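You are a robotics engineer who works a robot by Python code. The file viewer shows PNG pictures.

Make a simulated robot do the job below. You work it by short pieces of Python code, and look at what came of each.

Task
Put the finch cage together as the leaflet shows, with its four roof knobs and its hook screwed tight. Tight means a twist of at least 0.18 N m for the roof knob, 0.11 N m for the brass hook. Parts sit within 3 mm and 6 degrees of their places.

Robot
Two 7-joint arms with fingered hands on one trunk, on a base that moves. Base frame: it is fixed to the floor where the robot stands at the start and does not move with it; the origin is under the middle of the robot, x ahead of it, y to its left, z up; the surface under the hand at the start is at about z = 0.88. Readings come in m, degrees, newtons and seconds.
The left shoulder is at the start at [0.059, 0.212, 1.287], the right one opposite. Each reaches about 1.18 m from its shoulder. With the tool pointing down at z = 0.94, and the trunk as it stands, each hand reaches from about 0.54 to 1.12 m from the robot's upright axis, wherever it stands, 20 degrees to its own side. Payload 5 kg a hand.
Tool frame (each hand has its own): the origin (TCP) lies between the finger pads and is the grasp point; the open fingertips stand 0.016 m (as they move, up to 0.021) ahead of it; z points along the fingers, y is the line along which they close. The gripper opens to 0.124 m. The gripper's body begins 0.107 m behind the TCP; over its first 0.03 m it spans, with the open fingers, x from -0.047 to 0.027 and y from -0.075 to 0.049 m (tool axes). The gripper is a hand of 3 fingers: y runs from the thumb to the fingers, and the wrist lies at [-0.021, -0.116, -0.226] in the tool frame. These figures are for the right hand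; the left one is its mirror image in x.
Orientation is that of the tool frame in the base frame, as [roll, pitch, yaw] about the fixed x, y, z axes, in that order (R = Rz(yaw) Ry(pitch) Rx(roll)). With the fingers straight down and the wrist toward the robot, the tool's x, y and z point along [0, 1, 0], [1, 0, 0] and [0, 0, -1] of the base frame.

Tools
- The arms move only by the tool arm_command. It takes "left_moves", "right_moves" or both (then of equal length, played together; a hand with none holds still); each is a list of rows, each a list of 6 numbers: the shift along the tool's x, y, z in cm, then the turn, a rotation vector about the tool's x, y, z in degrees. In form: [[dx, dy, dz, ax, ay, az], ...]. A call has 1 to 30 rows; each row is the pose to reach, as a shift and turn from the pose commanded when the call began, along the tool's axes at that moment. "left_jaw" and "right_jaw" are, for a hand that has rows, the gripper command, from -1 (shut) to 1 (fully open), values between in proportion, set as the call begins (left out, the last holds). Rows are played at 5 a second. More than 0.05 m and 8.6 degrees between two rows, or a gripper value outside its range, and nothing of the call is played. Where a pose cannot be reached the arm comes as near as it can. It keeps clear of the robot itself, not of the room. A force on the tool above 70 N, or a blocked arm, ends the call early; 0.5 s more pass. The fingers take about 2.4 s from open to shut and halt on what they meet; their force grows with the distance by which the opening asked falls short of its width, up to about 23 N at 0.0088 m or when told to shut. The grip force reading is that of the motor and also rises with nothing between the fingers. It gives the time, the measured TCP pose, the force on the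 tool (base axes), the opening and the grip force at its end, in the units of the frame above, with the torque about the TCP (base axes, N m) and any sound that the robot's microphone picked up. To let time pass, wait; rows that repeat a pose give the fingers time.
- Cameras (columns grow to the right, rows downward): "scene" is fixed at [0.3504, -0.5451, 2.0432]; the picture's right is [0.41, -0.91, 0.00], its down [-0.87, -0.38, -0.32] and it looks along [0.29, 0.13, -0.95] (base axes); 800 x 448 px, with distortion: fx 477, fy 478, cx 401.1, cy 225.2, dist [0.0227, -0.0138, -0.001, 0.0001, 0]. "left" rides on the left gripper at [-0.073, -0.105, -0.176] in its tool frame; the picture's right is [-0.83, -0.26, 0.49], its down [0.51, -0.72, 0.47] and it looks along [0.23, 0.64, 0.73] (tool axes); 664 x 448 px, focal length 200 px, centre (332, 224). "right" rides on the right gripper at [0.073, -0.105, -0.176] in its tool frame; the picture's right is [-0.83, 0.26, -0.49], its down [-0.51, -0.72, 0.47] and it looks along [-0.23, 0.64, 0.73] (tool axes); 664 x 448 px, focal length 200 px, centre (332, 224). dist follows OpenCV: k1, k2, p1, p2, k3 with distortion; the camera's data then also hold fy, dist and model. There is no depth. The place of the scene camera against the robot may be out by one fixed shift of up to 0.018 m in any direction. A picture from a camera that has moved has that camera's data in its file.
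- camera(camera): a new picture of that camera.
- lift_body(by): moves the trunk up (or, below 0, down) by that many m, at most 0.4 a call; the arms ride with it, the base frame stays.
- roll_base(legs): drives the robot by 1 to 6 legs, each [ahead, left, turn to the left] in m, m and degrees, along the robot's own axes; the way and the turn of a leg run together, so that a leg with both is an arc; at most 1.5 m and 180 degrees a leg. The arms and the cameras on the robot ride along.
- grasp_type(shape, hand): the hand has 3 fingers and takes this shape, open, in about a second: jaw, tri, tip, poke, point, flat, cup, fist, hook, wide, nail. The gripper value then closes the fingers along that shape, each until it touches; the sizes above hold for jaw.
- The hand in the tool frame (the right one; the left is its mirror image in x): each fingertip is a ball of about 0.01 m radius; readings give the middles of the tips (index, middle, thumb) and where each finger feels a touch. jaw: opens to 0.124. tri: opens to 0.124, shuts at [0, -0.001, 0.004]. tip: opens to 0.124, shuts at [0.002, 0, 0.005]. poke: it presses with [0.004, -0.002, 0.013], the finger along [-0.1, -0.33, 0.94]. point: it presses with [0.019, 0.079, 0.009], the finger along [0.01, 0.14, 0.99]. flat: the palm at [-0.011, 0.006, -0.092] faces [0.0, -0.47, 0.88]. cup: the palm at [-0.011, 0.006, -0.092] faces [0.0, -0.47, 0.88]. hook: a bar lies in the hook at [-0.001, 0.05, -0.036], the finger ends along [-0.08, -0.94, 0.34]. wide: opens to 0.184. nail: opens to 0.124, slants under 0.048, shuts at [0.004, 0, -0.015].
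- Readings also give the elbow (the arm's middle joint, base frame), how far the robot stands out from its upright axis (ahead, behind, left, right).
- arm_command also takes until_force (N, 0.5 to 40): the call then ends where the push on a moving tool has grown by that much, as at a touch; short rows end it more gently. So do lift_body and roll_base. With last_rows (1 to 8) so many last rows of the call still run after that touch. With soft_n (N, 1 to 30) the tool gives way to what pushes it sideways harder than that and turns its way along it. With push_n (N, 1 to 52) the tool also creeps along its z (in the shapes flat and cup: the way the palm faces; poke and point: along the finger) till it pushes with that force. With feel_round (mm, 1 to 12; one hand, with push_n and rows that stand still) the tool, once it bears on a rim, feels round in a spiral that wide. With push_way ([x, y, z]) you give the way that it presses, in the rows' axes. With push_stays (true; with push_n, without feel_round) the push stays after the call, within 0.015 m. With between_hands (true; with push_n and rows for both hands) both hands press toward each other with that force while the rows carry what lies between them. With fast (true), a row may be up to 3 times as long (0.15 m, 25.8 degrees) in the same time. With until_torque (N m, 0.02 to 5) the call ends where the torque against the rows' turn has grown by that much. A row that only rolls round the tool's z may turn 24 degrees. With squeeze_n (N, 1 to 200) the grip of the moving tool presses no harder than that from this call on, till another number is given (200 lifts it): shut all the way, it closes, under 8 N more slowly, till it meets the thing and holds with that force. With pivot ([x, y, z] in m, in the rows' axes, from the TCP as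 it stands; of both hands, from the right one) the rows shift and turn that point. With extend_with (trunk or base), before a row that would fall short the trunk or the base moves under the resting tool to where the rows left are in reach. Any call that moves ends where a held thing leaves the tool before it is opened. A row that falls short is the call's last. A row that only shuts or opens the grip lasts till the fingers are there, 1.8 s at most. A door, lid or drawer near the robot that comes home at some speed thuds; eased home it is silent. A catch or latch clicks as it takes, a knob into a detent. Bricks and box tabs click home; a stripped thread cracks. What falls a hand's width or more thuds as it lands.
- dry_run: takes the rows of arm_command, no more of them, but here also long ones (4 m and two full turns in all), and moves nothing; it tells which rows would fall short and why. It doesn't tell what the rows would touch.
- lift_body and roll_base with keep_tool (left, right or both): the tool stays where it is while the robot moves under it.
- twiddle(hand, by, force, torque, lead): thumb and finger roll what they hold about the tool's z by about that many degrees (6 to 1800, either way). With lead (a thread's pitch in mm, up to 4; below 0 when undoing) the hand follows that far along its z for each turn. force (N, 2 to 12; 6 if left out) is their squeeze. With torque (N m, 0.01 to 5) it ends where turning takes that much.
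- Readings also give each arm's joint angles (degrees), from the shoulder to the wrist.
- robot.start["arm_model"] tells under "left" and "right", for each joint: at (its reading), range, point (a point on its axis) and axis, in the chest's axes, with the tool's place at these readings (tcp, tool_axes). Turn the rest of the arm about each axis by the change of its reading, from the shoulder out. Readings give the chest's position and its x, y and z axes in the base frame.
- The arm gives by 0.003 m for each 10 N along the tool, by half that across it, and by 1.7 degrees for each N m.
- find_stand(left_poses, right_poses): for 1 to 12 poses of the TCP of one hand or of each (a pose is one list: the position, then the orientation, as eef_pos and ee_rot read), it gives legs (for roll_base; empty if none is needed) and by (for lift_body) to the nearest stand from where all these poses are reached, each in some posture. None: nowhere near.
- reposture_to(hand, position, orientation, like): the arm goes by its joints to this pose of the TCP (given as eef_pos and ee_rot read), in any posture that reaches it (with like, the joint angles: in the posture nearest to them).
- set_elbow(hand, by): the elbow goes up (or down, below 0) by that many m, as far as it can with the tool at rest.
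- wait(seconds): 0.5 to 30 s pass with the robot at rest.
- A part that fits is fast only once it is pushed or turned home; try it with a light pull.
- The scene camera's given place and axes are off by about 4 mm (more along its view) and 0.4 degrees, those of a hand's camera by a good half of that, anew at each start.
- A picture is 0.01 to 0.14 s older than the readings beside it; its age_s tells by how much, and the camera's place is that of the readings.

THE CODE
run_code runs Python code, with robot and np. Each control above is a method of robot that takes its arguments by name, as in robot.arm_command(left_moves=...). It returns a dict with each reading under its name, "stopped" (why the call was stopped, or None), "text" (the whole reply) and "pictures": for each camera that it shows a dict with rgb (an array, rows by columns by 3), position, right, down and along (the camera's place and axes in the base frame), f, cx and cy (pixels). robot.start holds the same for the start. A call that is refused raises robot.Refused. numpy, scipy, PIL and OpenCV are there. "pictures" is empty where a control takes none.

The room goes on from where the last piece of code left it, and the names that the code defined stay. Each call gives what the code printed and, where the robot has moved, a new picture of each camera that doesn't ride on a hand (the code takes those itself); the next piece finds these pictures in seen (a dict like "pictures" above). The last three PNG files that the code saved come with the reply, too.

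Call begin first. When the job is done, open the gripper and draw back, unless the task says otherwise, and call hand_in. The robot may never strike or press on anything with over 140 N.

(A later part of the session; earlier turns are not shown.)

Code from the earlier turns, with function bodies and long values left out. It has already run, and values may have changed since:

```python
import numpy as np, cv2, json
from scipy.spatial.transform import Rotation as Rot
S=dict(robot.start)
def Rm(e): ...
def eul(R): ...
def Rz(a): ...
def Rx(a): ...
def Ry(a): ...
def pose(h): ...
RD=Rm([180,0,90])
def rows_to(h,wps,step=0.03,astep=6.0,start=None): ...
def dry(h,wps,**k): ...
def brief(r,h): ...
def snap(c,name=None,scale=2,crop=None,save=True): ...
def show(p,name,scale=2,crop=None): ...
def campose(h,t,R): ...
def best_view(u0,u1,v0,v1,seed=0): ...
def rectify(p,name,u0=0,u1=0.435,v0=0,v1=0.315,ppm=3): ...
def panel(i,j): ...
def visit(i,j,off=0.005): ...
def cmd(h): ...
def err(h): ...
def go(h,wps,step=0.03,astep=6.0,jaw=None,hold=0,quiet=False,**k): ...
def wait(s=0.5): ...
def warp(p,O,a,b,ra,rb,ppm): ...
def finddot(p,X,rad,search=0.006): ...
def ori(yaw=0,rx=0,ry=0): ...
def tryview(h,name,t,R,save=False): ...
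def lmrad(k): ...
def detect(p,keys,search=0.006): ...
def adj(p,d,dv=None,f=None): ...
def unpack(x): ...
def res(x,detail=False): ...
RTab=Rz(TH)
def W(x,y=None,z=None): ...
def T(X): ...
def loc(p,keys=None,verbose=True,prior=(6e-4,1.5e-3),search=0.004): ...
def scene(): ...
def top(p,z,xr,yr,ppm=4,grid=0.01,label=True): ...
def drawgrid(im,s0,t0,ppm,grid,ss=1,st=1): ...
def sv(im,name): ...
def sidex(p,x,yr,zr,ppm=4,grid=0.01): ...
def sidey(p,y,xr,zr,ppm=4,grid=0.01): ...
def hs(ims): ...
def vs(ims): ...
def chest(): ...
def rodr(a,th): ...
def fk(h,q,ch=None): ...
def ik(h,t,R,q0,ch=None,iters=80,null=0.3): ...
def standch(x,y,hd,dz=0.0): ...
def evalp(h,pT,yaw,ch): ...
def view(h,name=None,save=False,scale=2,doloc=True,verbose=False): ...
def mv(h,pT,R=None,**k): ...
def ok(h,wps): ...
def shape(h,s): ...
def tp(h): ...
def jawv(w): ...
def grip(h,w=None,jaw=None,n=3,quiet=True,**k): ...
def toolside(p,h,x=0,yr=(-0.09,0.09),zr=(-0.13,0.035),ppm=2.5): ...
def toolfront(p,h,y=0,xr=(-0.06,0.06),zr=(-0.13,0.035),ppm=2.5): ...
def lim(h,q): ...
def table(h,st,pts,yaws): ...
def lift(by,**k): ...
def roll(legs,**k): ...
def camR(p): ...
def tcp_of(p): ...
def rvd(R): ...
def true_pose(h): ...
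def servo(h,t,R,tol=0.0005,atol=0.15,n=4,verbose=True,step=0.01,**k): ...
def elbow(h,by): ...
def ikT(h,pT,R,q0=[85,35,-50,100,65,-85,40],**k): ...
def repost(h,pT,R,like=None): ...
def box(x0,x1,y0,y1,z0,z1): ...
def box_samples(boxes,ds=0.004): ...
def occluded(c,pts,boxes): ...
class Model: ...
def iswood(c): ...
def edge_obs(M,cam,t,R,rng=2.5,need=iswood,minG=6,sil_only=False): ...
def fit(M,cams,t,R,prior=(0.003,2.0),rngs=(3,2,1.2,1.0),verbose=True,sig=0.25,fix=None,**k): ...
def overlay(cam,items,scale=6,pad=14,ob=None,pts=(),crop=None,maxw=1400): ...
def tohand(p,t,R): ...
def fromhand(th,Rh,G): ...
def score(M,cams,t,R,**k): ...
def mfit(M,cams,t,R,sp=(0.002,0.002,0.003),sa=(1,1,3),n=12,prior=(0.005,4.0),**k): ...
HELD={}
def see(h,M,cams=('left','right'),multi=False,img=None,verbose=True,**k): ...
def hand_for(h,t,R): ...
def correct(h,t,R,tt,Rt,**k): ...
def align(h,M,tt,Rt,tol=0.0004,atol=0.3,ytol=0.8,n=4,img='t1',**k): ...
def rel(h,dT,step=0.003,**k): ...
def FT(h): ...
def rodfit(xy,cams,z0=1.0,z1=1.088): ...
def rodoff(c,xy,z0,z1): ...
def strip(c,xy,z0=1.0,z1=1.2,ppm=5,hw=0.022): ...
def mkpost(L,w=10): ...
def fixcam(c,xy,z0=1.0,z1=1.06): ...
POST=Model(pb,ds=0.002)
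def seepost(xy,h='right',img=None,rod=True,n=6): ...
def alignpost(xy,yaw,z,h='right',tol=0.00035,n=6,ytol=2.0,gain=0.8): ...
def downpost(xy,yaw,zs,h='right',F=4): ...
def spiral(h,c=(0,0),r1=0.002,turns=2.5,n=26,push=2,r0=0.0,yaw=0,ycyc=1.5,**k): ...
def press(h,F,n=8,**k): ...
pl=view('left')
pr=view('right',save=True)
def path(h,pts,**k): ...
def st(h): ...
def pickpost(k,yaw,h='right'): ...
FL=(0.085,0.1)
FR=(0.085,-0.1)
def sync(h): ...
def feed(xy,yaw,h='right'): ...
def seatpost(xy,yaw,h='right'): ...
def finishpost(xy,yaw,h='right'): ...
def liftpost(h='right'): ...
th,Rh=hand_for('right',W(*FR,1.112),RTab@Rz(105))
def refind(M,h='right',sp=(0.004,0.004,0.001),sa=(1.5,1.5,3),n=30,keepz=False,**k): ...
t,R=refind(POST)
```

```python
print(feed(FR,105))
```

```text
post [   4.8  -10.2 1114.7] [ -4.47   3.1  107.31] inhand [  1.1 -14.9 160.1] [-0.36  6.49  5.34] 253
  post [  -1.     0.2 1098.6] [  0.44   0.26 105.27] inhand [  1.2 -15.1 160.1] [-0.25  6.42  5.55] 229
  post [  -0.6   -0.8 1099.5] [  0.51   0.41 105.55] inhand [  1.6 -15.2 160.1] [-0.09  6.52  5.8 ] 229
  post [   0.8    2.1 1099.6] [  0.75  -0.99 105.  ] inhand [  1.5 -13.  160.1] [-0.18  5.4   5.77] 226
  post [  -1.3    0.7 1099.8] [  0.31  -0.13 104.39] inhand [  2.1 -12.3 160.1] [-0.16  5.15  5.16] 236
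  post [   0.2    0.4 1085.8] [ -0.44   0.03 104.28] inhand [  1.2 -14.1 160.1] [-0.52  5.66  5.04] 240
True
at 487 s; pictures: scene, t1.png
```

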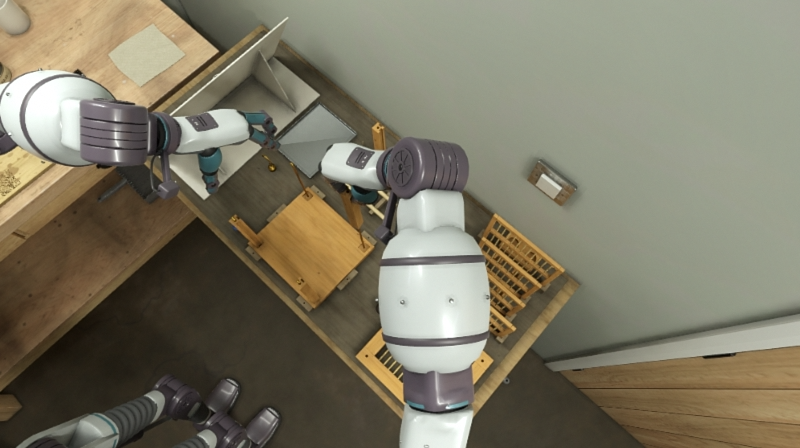

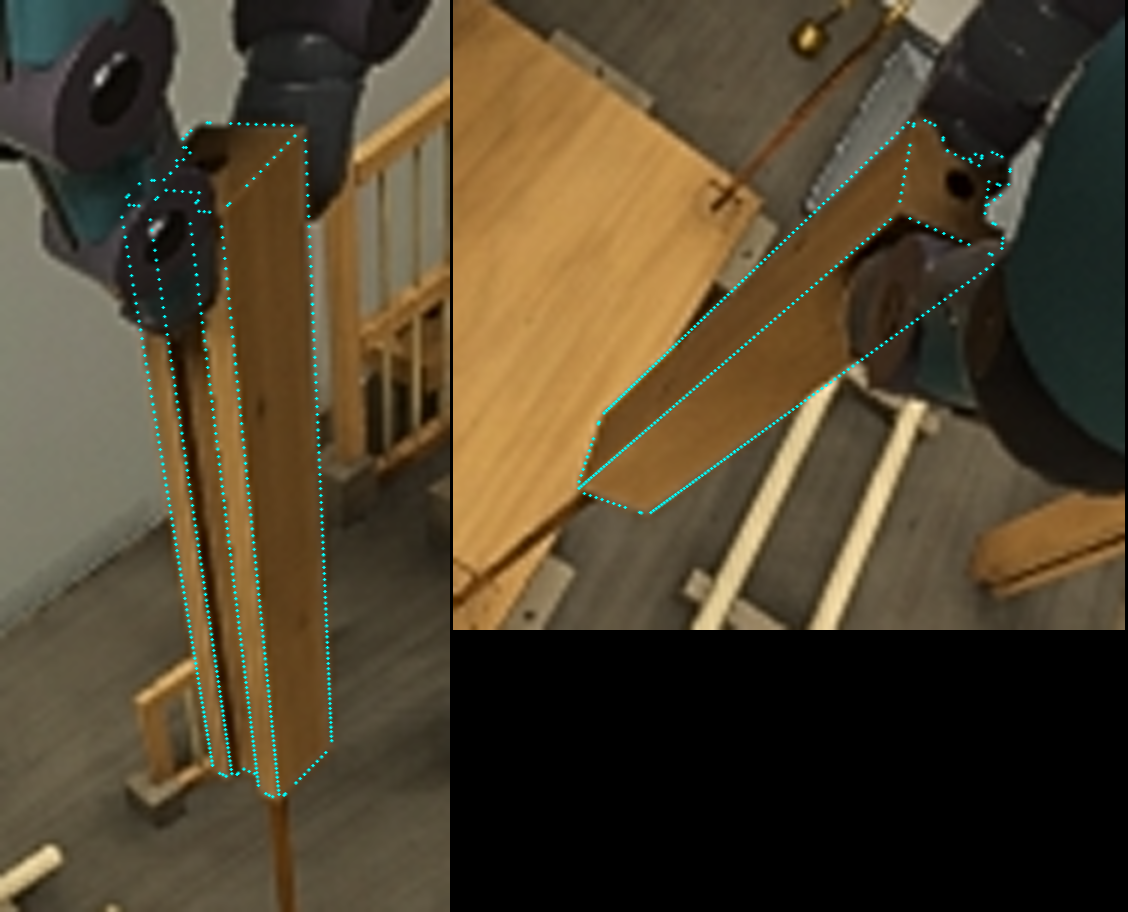

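```python
print(downpost(FR,105,[1.03,0.97,0.915]))
print(downpost(FR,105,[0.902],F=2.5))
grip('right',0.04,n=6)
rel('right',(0,0,0.06),step=0.015,quiet=True,hold=1); sync('right')
path('right',[((0.085,-0.1,1.135),ori(15))]); sync('right')
pl=view('left');pr=view('right')
t,R=mfit(POST,[pl,pr],W(*FR,0.9073),RTab@Rz(105),sp=(.0005,.0005,.001),sa=(.1,.1,4),n=8); print(T(t),rvd(RTab.T@R))
sv(hs([overlay(c,[(POST,t,R)],pad=20,maxw=700) for c in [pl,pr]]),'t2')
```

```text
post [  -1.5    0.7 1085.7] [ -0.51   0.39 106.76] inhand [  3.2 -13.8 160.1] [-0.13  6.    7.5 ] 247
t=492.8 stop=stopped in row 3 (right hand): the force on the tool changed by as much as was asked; the commanded pose now lies on the row's line, as far along as the tool got pos=[0.6022, -0.3256, 1.2414] rot=[174.0, -0.8, 168.9] F=[0.8, 0.3, 0.5] T=[-0.01, 0.04, 0.01] w=0.0122 gf=23.1
   > right_touch: [[0.0048, 0.0118, 0.0045], -, [0.0036, -0.0072, 0.0031]]
   > right joints allow a turn about the tool's z of: [230.0, -120.0]
   > stopped in row 3 (right hand): the force on the tool changed by as much as was asked; the commanded pose now lies on the row's line, as far along as the tool got
   err [ 2.6  2.2 49.8] [ 0.26  0.53 -0.03]
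  z 1.03 F [0.7 0.5 0.5] [-0.01, 0.04, 0.01]
False
  post [  -1.5    0.9 1081.3] [  0.39   0.06 104.47] inhand [  3.3 -12.4 160.1] [-0.07  5.81  7.19] 227
Traceback (most recent call last):
  File "code65", line 3, in <module>
    print(downpost(FR,105,[0.902],F=2.5))
          ~~~~~~~~^^^^^^^^^^^^^^^^^^^^^^
  File "code52", line 7, in downpost
    r=rel(h,(0,0,z-t[2]),step=0.004,until_force=F,hold=2,quiet=True); print('  z',z,'F',FT(h),r[h+'_ft_torque'])
  File "code42", line 3, in rel
    tc,Rc=cmd(h); return go(h,[(tc+RTab@np.array(dT,float),Rc)],step=step,**k)
                         ~~^^^^^^^^^^^^^^^^^^^^^^^^^^^^^^^^^^^^^^^^^^^^^^^^^^^
  File "code16", line 11, in go
    assert len(rows)<=30,len(rows)
           ^^^^^^^^^^^^^
AssertionError: 47
at 495 s; pictures: scene, t1.png
```

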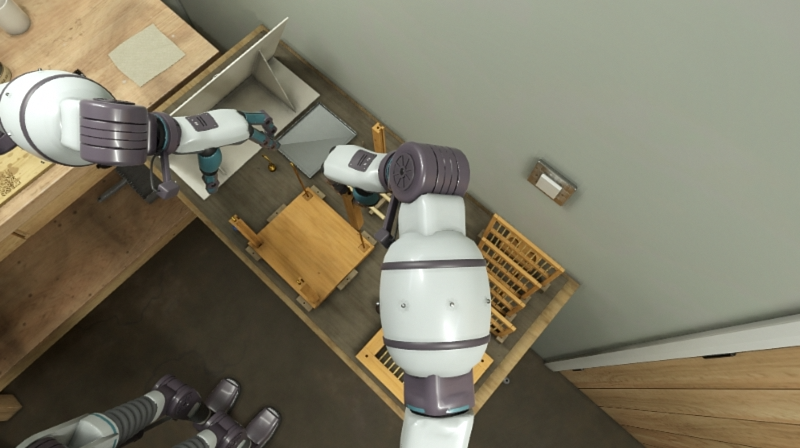

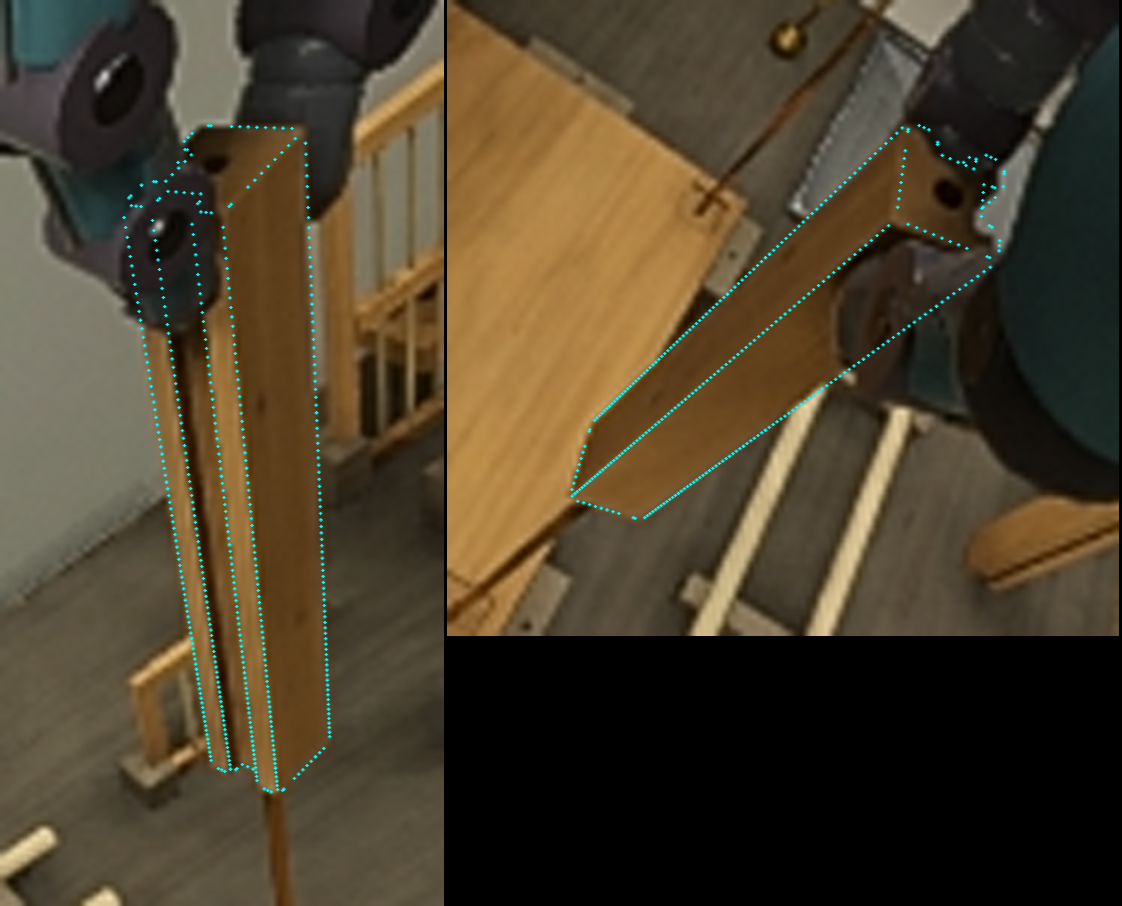

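```python
t,R=seepost(FR,img='t1')
spiral('right',np.array(FR)-T(t)[:2],0.001,push=2.5)
t,R=seepost(FR,img='t1')
```

```text
post [  -1.1    0.1 1081.5] [  0.5   -0.13 104.58] inhand [  4.2 -11.7 160.1] [0.07 5.27 6.76] 229
t=505.3 stop=None pos=[0.6027, -0.3262, 1.233] rot=[174.1, -0.1, 169.3] F=[0.2, 1.0, -0.7] T=[0.02, 0.07, 0.0] w=0.0135 gf=22.8
   > left_mean force: [-0.09, 0.0, 0.21]
   > right_mean force: [-0.43, 0.34, -0.23]
   > right_touch: [[0.0033, 0.0124, 0.0022], -, [0.0006, -0.0072, 0.0025]]
   > right joints allow a turn about the tool's z of: [230.0, -120.0]
  sank 8.3
  post [   1.    -0.8 1073.2] [  0.77   0.52 100.71] inhand [  4.8 -13.7 160.1] [0.68 5.63 2.82] 233
at 506 s; pictures: scene, t1.png
```

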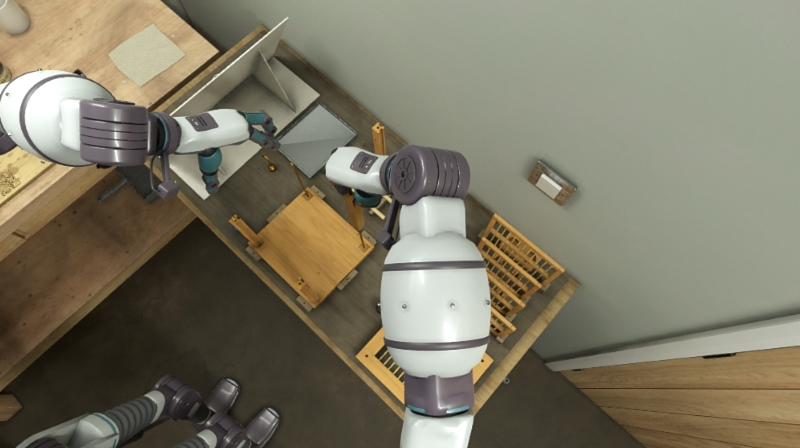

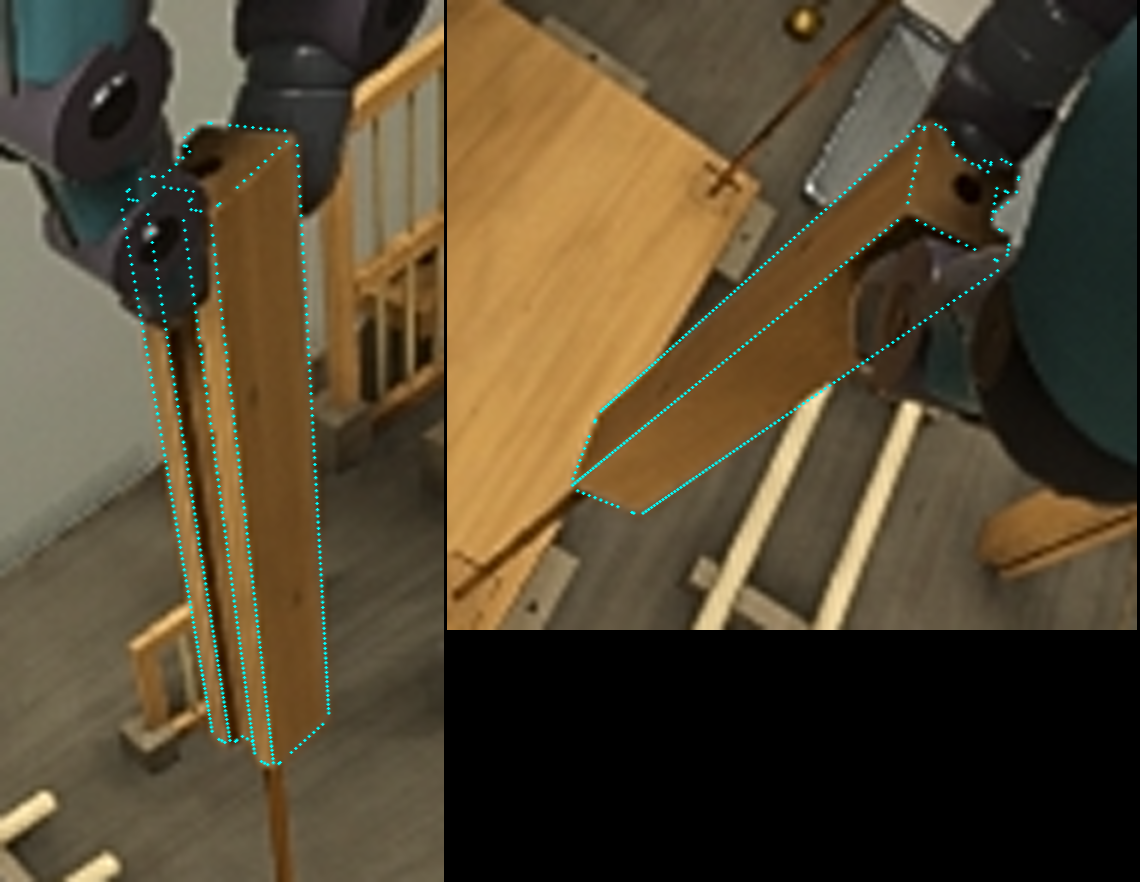

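```python
def downpost(xy,yaw,zs,h='right',F=4,retry=True):
    Rt=RTab@Rz(yaw)
    for z in zs:
        for a in range(4):
            t,R=seepost(xy,h,rod=False,img='t1')
            if t[2]<z+0.003: break
            correct(h,t,R,W(xy[0],xy[1],t[2]),Rt)
            r=rel(h,(0,0,max(z-t[2],-0.1)),step=0.004,until_force=F,hold=2,quiet=True); print('  z',z,'F',FT(h),r[h+'_ft_torque'])
            if r['stopped']:
                if not retry: return False
                spiral(h,(0,0),0.001,push=2.5)
            elif z-t[2]>=-0.1: break
        else: return False
    return True
if downpost(FR,105,[1.03,0.97,0.915]):
    downpost(FR,105,[0.902],F=2.5,retry=False)
    t,R=seepost(FR,rod=False)
    assert t[2]<0.9105
    grip('right',0.04,n=6)
    rel('right',(0,0,0.06),step=0.015,quiet=True,hold=1); sync('right')
    path('right',[((0.085,-0.1,1.135),ori(15))]); sync('right')
    pl=view('left');pr=view('right')
    t,R=mfit(POST,[pl,pr],W(*FR,0.9073),RTab@Rz(105),sp=(.0005,.0005,.001),sa=(.1,.1,4),n=8); print(T(t),rvd(RTab.T@R))
    sv(hs([overlay(c,[(POST,t,R)],pad=20,maxw=700) for c in [pl,pr]]),'t2')
```

```text
post [   0.1   -0.1 1073.2] [  0.75   0.47 100.67] inhand [  5.7 -12.9 160.1] [0.64 5.61 2.78] 231
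  z 1.03 F [-0.7  0.1 -0.6] [0.0, 0.03, -0.01]
  post [  -0.     0.1 1030. ] [  0.05   0.23 106.52] inhand [  5.5 -12.9 160.1] [0.93 5.59 4.33] 229
  z 0.97 F [ 0.   0.2 -0.5] [0.02, 0.03, -0.04]
  post [  0.2   0.1 970.9] [ -0.2   -0.33 105.41] inhand [  5.  -12.7 160.1] [0.72 5.66 4.48] 208
  z 0.915 F [-0.1  0.  -0.7] [0.04, -0.02, 0.02]
  post [  0.2  -0.4 914.2] [ -0.15  -0.39 104.09] inhand [  4.1 -12.2 160.1] [0.25 5.35 3.67] 179
t=530.0 stop=stopped in row 4 (right hand): the force on the tool changed by as much as was asked; the commanded pose now lies on the row's line, as far along as the tool got pos=[0.6009, -0.325, 1.0667] rot=[174.7, -0.2, 172.7] F=[0.0, 0.4, -0.2] T=[0.06, 0.02, 0.03] w=0.0129 gf=22.9
   > right_touch: [[0.0039, 0.0121, 0.0042], -, [0.0008, -0.0069, 0.0025]]
   > right joints allow a turn about the tool's z of: [210.0, -120.0]
   > stopped in row 4 (right hand): the force on the tool changed by as much as was asked; the commanded pose now lies on the row's line, as far along as the tool got
   err [-1.2 -0.6  5. ] [-0.25  0.39  0.09]
  z 0.902 F [-0.1  0.4 -0.2] [0.06, 0.02, 0.03]
  post [  0.3  -0.3 907.7] [ -0.1    0.13 105.47] inhand [  3.6 -12.6 160.1] [0.11 5.44 4.26] 175
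  score 442.5  fit n [434, 478] med 0.28 d [-0.  -0.  -0.1] [-0.01  0.    0.01] sd [0.09 0.19 0.41] [0.1  0.05 0.22]
[ 0.0856 -0.1005  0.9023] [ 0.3744  0.0615 84.8847]
at 540 s; pictures: scene, t1.png, t2.png
```

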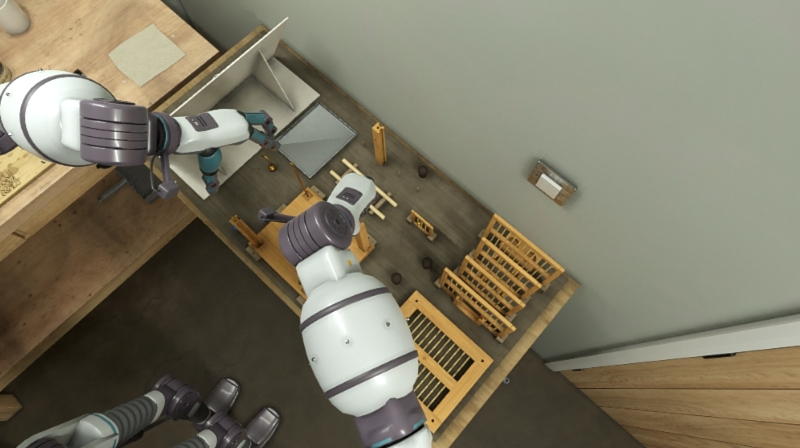

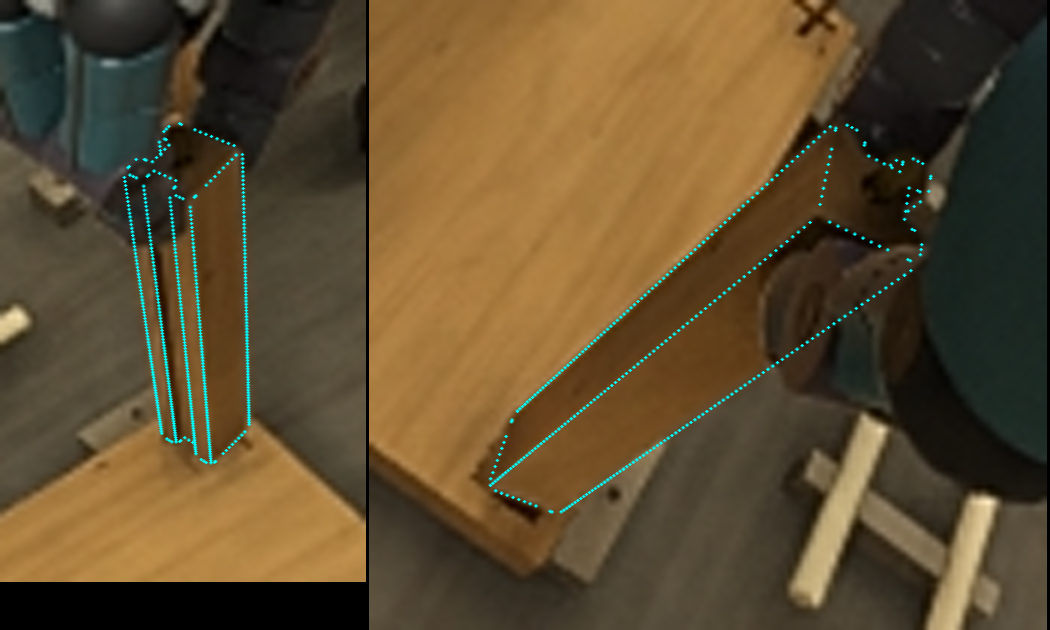

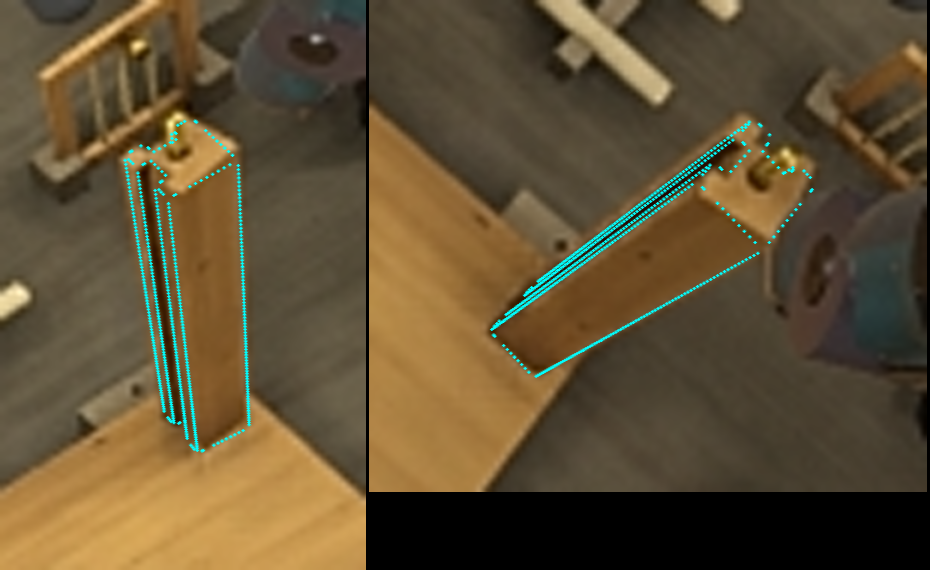

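```python
t,R=mfit(POST,[pl,pr],W(*FR,0.9033),RTab@Rz(90),sp=(.0003,.0003,.0005),sa=(.1,.1,2),n=6); print(T(t),rvd(RTab.T@R))
def grippost_at(xy,zb,yaw,pyaw,h='right'):
    ft=np.array(S[h+'_fingertips']); mid=(ft[0]+ft[2])/2; mid[2]=0
    R=ori(yaw); tg=W(*xy,zb+0.1625)-R@mid
    path(h,[(T(tg)+[0,0,0.06],R)]); go(h,[(tg,R)],step=0.01,hold=2,quiet=True)
    servo(h,tg,R,n=2,atol=0.3)
    grip(h,0.026); grip(h,jaw=-1,n=10,quiet=False); print(S[h+'_fingertips'])
    HELD[h]=tohand(view(h),W(*xy,zb),RTab@Rz(pyaw))
grippost_at(FR,0.9033,0,90)
r=rel('right',(0,0,0.009),step=0.002,hold=2,until_force=8)
t,R=seepost(FR,rod=False,img='t1',n=10)
```

```text
score 442.6  fit n [434, 478] med 0.27 d [-0. -0.  0.] [0. 0. 0.] sd [0.09 0.19 0.41] [0.09 0.05 0.22]
[ 0.0856 -0.1005  0.9022] [ 0.363   0.0547 84.872 ]
  servo 0 7 [ 1.3 -0.2  0.4] [ 0.01 -0.33 -0.15]
  servo 1 7 [-0.3 -0.2 -0.5] [ 0.05  0.35 -0.12]
  servo 2 7 [-0.  -0.2  0.5] [ 0.01 -0.29  0.33]
t=551.8 stop=None pos=[0.5984, -0.3214, 1.0654] rot=[-179.7, 0.2, 71.2] F=[-1.0, -0.2, 0.1] T=[-0.03, 0.0, -0.05] w=0.0161 gf=23.1
   > left_mean force: [-0.07, -0.16, -0.01]
   > right_mean force: [-0.42, 0.15, -0.11]
   > right_touch: [[0.0026, 0.0107, 0.0049], -, [0.0006, -0.0089, 0.0035]]
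   > right joints allow a turn about the tool's z of: [100.0, -230.0]
[[0.0029, 0.0165, 0.0049], [-0.0134, -0.0029, -0.0709], [-0.0001, -0.0171, 0.0034]]
t=553.7 stop=None pos=[0.5984, -0.3217, 1.074] rot=[-179.7, 0.1, 71.2] F=[-0.5, 0.9, -1.0] T=[-0.02, 0.02, 0.02] w=0.0159 gf=23.5
   > left_mean force: [0.14, -0.2, 0.0]
   > right_mean force: [0.19, 0.33, -0.25]
   > right_touch: [[0.0019, 0.0112, 0.005], -, [0.0004, -0.0084, 0.0024]]
   > right joints allow a turn about the tool's z of: [100.0, -230.0]
   err [-0.2  0.9 -0.7] [-0.06  0.31 -0.05]
  post [ -0.    0.3 912. ] [-0.83 -0.17 81.21] inhand [  0.7   1.1 162.3] [-1.07 -0.36 81.54] 224
at 554 s; pictures: scene, t1.png
```

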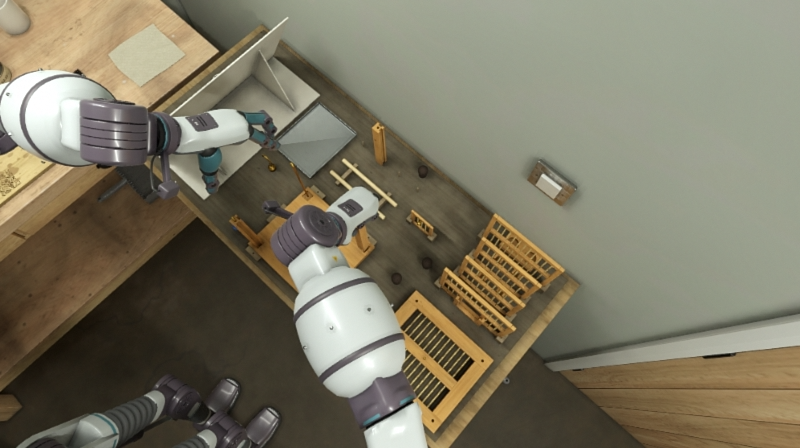

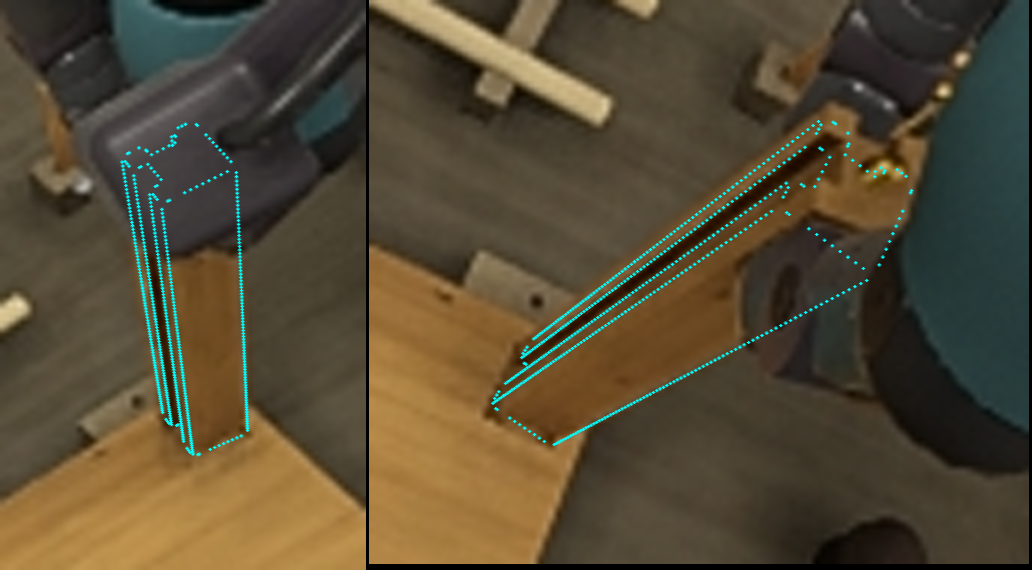

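```python
tc,Rc=cmd('right'); th,Rh=pose('right'); ax=W(*FR,tc[2])+np.r_[(tc-th)[:2],0]
w=[(ax+Rz(a)@(tc-ax),Rz(a)@Rc) for a in np.linspace(5,93,20)]
if ok('right',w[3::4]): go('right',w,hold=2)
t,R=seepost(FR,rod=False,img='t1',n=14)
t,R=refind(POST,sp=(.0005,.0005,.001),sa=(.2,.2,4),n=14,keepz=True)
```

```text
t=560.8 stop=None pos=[0.5974, -0.3229, 1.074] rot=[179.8, 0.0, 164.6] F=[1.4, -4.6, 0.7] T=[0.01, 0.05, -0.02] w=0.0156 gf=22.8
   > left_mean force: [0.05, -0.35, 0.04]
   > right_mean force: [0.16, -5.16, 1.26]
   > right_touch: [[0.0012, 0.009, 0.0021], -, [0.0024, -0.0079, 0.0031]]
   > right joints allow a turn about the tool's z of: [200.0, -140.0]
   err [-0.9 -1.  -0.7] [ 0.2  -0.12  0.35]
  post [  0.4   1.6 913.2] [   1.      0.17 -175.19] inhand [ -0.7   1.5 162.3] [-0.65  0.63 91.75] 254
  score 502.4  fit n [566, 425] med 0.11 d [-0. -0.  0.] [-0.  0. -0.] sd [0.06 0.08 0.17] [0.04 0.03 0.18]
[ 0.0852 -0.0987  0.9179] [   0.845    -0.1197 -175.1253] [-0.0004  0.0012  0.1575]
at 561 s; pictures: scene, t1.png, t2.png
```

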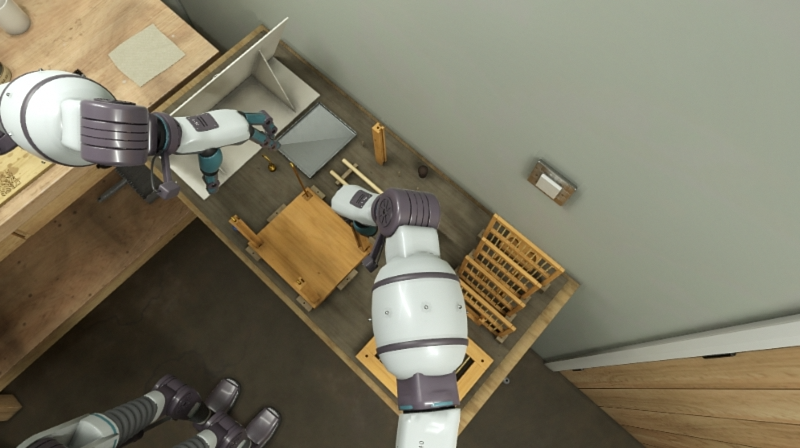

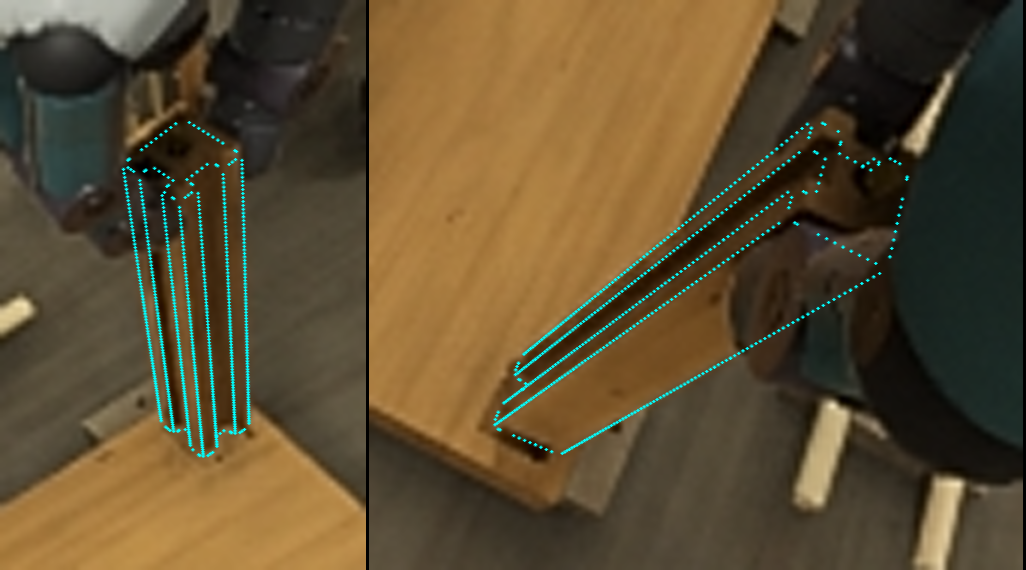

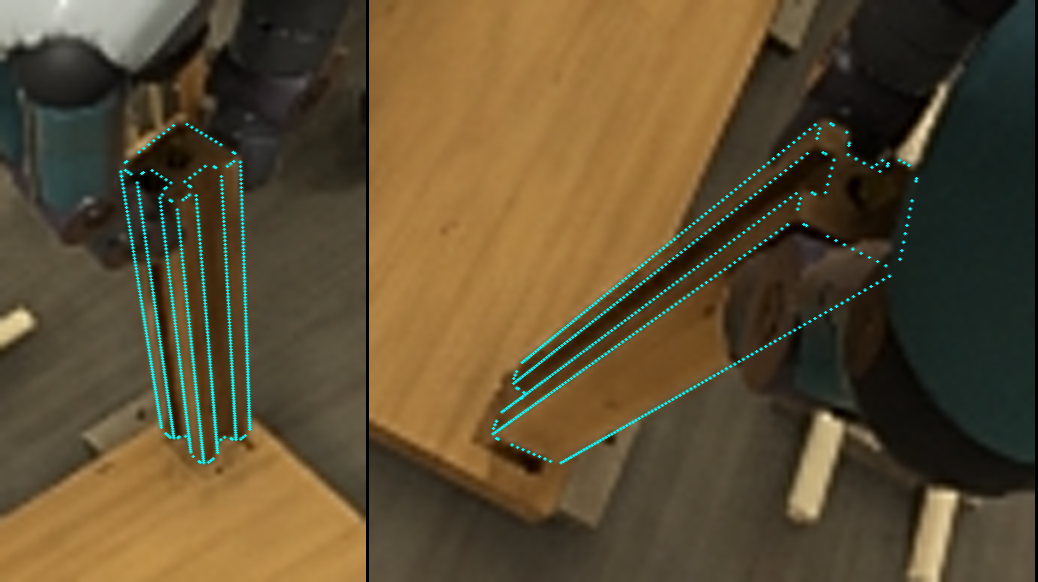

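```python
HELD['right']=(np.r_[HELD['right'][0][:2],0.1575],HELD['right'][1])
def turnabout(h,xy,a,d=(0,0,0),**k):
    tc,Rc=cmd(h); th,Rh=pose(h); ax=W(*xy,tc[2])+np.r_[(tc-th)[:2],0]; n=max(1,int(abs(a)/4))
    return go(h,[(ax+Rz(b)@(tc-ax)+RTab@np.array(d,float)*b/a,Rz(b)@Rc) for b in np.linspace(a/n,a,n)],**{**dict(hold=3,quiet=True),**k})
turnabout('right',FR,-4.9,(0.0003,-0.0008,0)); print(FT('right'))
t,R=seepost(FR,rod=False,img='t1')
r=rel('right',(0,0,-0.018),step=0.002,until_force=3,hold=2); print(FT('right'))
t,R=seepost(FR,rod=False,img='t1')
if t[2]>0.9052:
    spiral('right',(0,0),0.0012,yaw=2.5); t,R=seepost(FR,rod=False,img='t1')
```

```text
[ 1.5 -3.6 -0. ]
  post [  0.4   1.7 917.2] [   0.78    0.14 -179.74] inhand [ -0.8   1.1 157.5] [-0.52  0.85 92.07] 265
t=567.5 stop=stopped in row 7 (right hand): the force on the tool changed by as much as was asked; the commanded pose now lies on the row's line, as far along as the tool got pos=[0.5982, -0.322, 1.0631] rot=[179.8, -0.2, 159.6] F=[-0.2, 0.2, 0.0] T=[0.04, 0.03, 0.0] w=0.0156 gf=23.6
   > right_touch: [[0.0018, 0.0108, 0.0031], -, [0.0012, -0.0075, 0.003]]
   > right joints allow a turn about the tool's z of: [190.0, -140.0]
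   > stopped in row 7 (right hand): the force on the tool changed by as much as was asked; the commanded pose now lies on the row's line, as far along as the tool got
   err [-0.   0.7  6.4] [0.26 0.06 0.25]
[-0.3  0.1  0. ]
  post [  0.3   1.2 907.2] [   0.72   -0.18 -179.79] inhand [ -0.8   1.4 157.5] [-0.38  0.84 92.22] 278
t=575.0 stop=None pos=[0.5978, -0.3232, 1.0595] rot=[-180.0, -0.5, 159.8] F=[-1.1, -1.4, 3.5] T=[0.05, 0.06, 0.03] w=0.0157 gf=23.2
   > left_mean force: [0.03, -0.24, 0.0]
   > right_mean force: [-1.26, -1.55, 2.24]
   > right_touch: [[0.002, 0.0115, 0.0036], -, [0.0006, -0.0078, 0.0022]]
   > right joints allow a turn about the tool's z of: [190.0, -140.0]
  sank 3.6
  post [ -0.1   1.  902.9] [   0.4    -0.15 -178.79] inhand [ -1.1   1.8 157.5] [-0.55  0.77 92.98] 269
at 575 s; pictures: scene, t1.png
```

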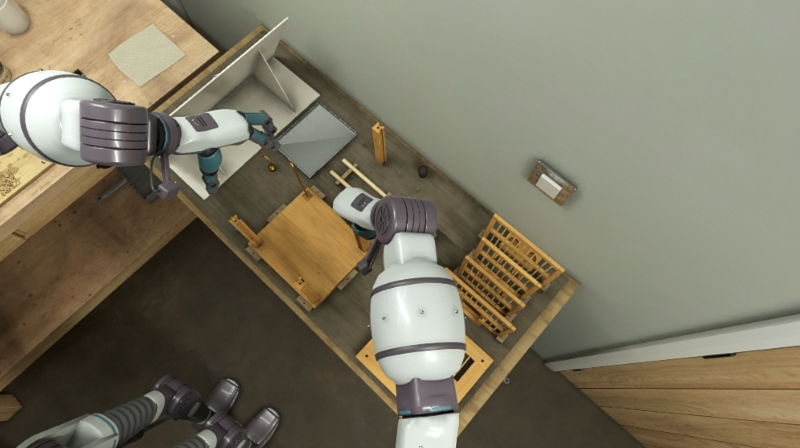

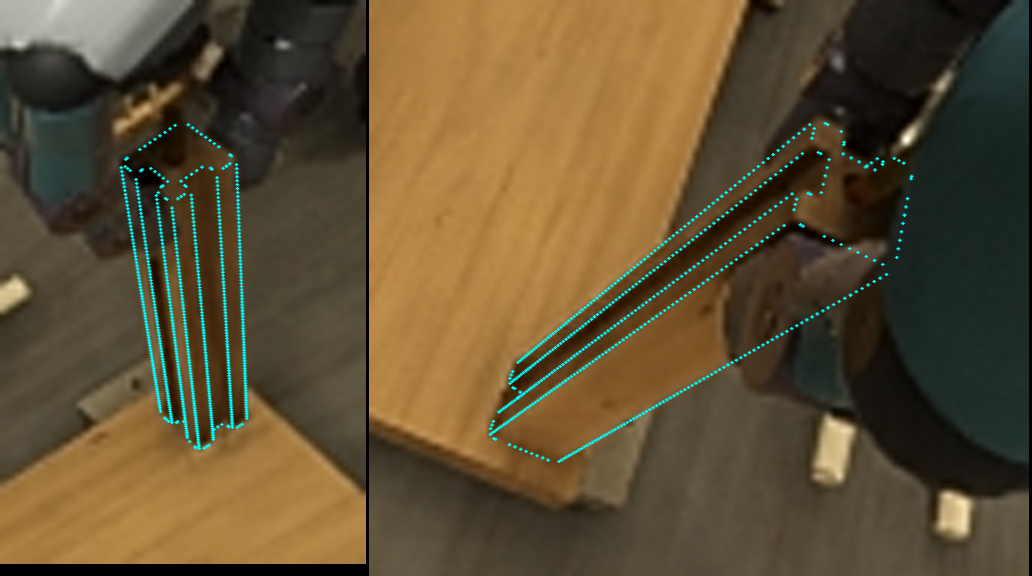

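```python
finishpost(FR,180)
path('left',[((0.03,0.33,1.28),ori(-40))]); st('left'); sync('left')
path('right',[((0.12,-0.08,1.17),ori(90)),((0.25,0.03,1.16),ori(90))]); st('right'); sync('right')
pickpost('P2',90)
liftpost()
```

```text
t=579.1 stop=None pos=[0.5977, -0.3232, 1.0594] rot=[-180.0, -0.4, 159.8] F=[0.6, -1.0, 6.0] T=[0.01, -0.01, -0.01] w=0.0152 gf=22.7
   > left_mean force: [-0.02, 0.0, -0.11]
   > right_mean force: [-0.31, -1.71, 5.56]
   > right_touch: [[0.0021, 0.011, 0.0032], -, [0.001, -0.0079, 0.0035]]
   > right joints allow a turn about the tool's z of: [190.0, -140.0]
  sank 0.1
t=582.0 stop=None pos=[0.598, -0.3235, 1.0593] rot=[-179.9, -0.4, 159.8] F=[0.2, -0.2, 0.0] T=[0.02, 0.06, 0.02] w=0.037 gf=0.1
   > left_mean force: [0.01, -0.23, -0.1]
   > right_mean force: [0.1, -0.34, 0.45]
   > right joints allow a turn about the tool's z of: [190.0, -140.0]
  fit n [619, 455] med 0.12 d [ 0.6 -0.9  0.2] [-0.18  0.05 -1.44] sd [0.07 0.09 0.15] [0.04 0.04 0.19]
seated [ 0.0844 -0.0991  0.9035] [ 0.1806 -0.0523 -1.4351]
left [0.0298 0.328  1.282 ] elbow [-0.37  0.61  1.27] [84.9, 48.6, -44.9, 101.2, 85.4, -85.4, -3.3] w 0.1177
right [0.2518 0.0284 1.1599] elbow [-0.1  -0.33  1.34] [100.9, 29.6, -80.8, 57.9, 113.3, -73.3, -54.7] w 0.037
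  servo 0 4 [ 1.5 -0.6 -0.9] [-0.05 -0.27 -0.4 ]
  servo 1 4 [-0.1 -0.6 -0.3] [ 0.03 -0.25  0.1 ]
  servo 2 4 [-0.2 -0.1  0.9] [0.05 0.47 0.08]
t=599.4 stop=None pos=[0.8328, -0.2588, 1.0553] rot=[179.9, 0.7, 161.4] F=[-0.2, -0.1, 0.1] T=[0.05, -0.02, 0.03] w=0.0143 gf=22.7
   > left_mean force: [-0.01, 0.13, 0.19]
   > right_mean force: [-0.13, 0.1, 0.13]
   > right_touch: [[0.0028, 0.006, 0.0039], -, [-0.0005, -0.0141, 0.0023]]
   > right joints allow a turn about the tool's z of: [190.0, -20.0]
[[0.0042, 0.0118, 0.0041], [-0.0126, -0.0026, -0.0703], [-0.0007, -0.0172, 0.0033]]
  fit n [333] med 0.1 d [-0.3 -0.2  3.3] [0.45 0.54 8.27] sd [0.17 0.2  0.71] [0.13 0.09 0.48]
[0.2871 0.0344 0.8966] [0.4475 0.5383 8.2738]
[ 0.0023 -0.0008  0.161 ]
  fit n [388] med 0.1 d [-0.4 -8.7 -0.5] [-2.99 -1.06 -6.68] sd [0.16 0.15 0.54] [0.11 0.08 0.33]
[0.2885 0.0247 0.9389] [-2.5315 -0.8171  1.59  ]
at 603 s; pictures: scene, t1.png, t2.png
```

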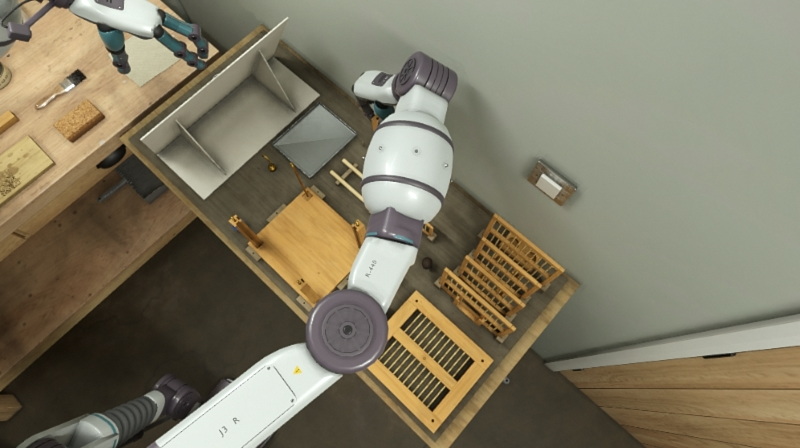

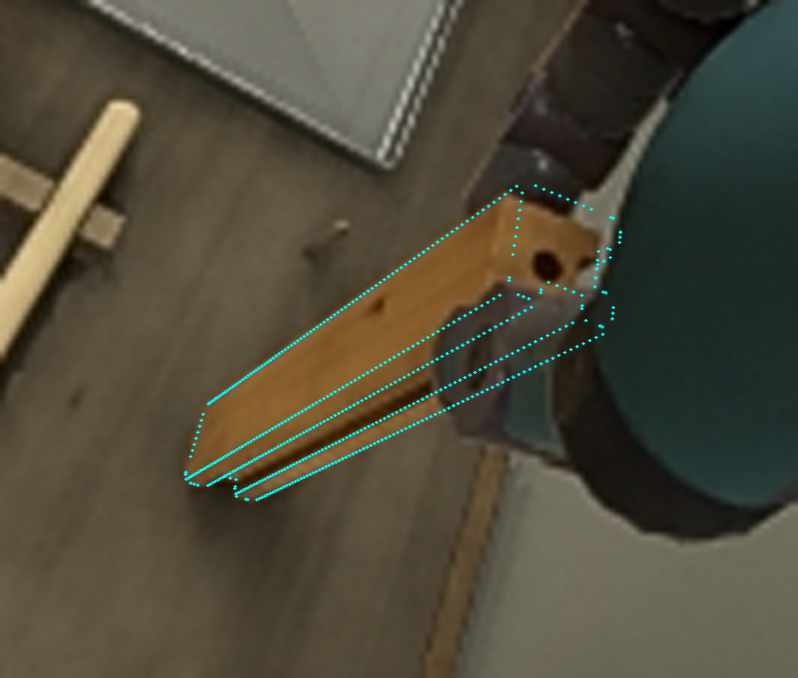

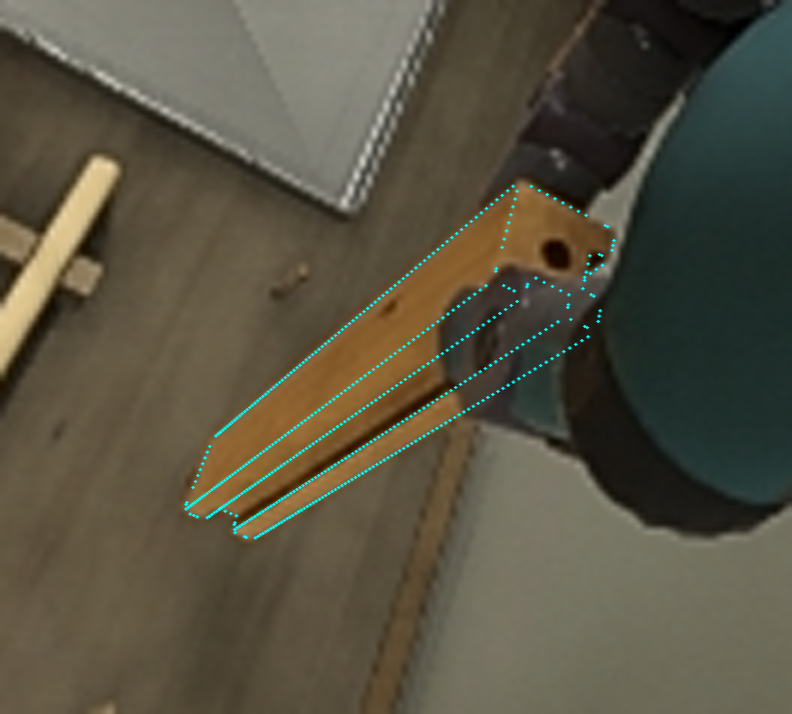

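```python
th,Rh=hand_for('right',W(*FL,1.113),RTab@Rz(-90))
path('right',[((0.22,0.02,1.15),ori(88)),((0.18,0.02,1.3),ori(70)),(T(th)+[0,0,0.02],Rh),(T(th),Rh)],step=0.025); st('right'); sync('right')
path('left',[((0.12,0.32,1.26),ori(-60)),((0.17,0.28,1.24),ori(-75))]); st('left'); sync('left')
see.ps={c:view(c) for c in ['left','right']}
t,R=refind(POST)
```

```text
right [0.0899 0.098  1.2735] elbow [-0.13 -0.36  1.5 ] [124.2, 32.5, -99.2, 106.3, 68.6, -83.4, 86.8] w 0.0124
left [0.1686 0.2821 1.2369] elbow [-0.24  0.48  1.29] [91.2, 26.8, -49.2, 63.0, 93.3, -93.6, -50.8] w 0.1177
  score 490.8  fit n [298, 417] med 0.1 d [-0. -0. -0.] [-0.  0. -0.] sd [0.08 0.07 0.11] [0.04 0.04 0.18]
[0.0872 0.0978 1.1131] [  0.2999  -0.9115 -89.5056] [-0.0002 -0.008   0.1609]
at 614 s; pictures: scene, t2.png
```

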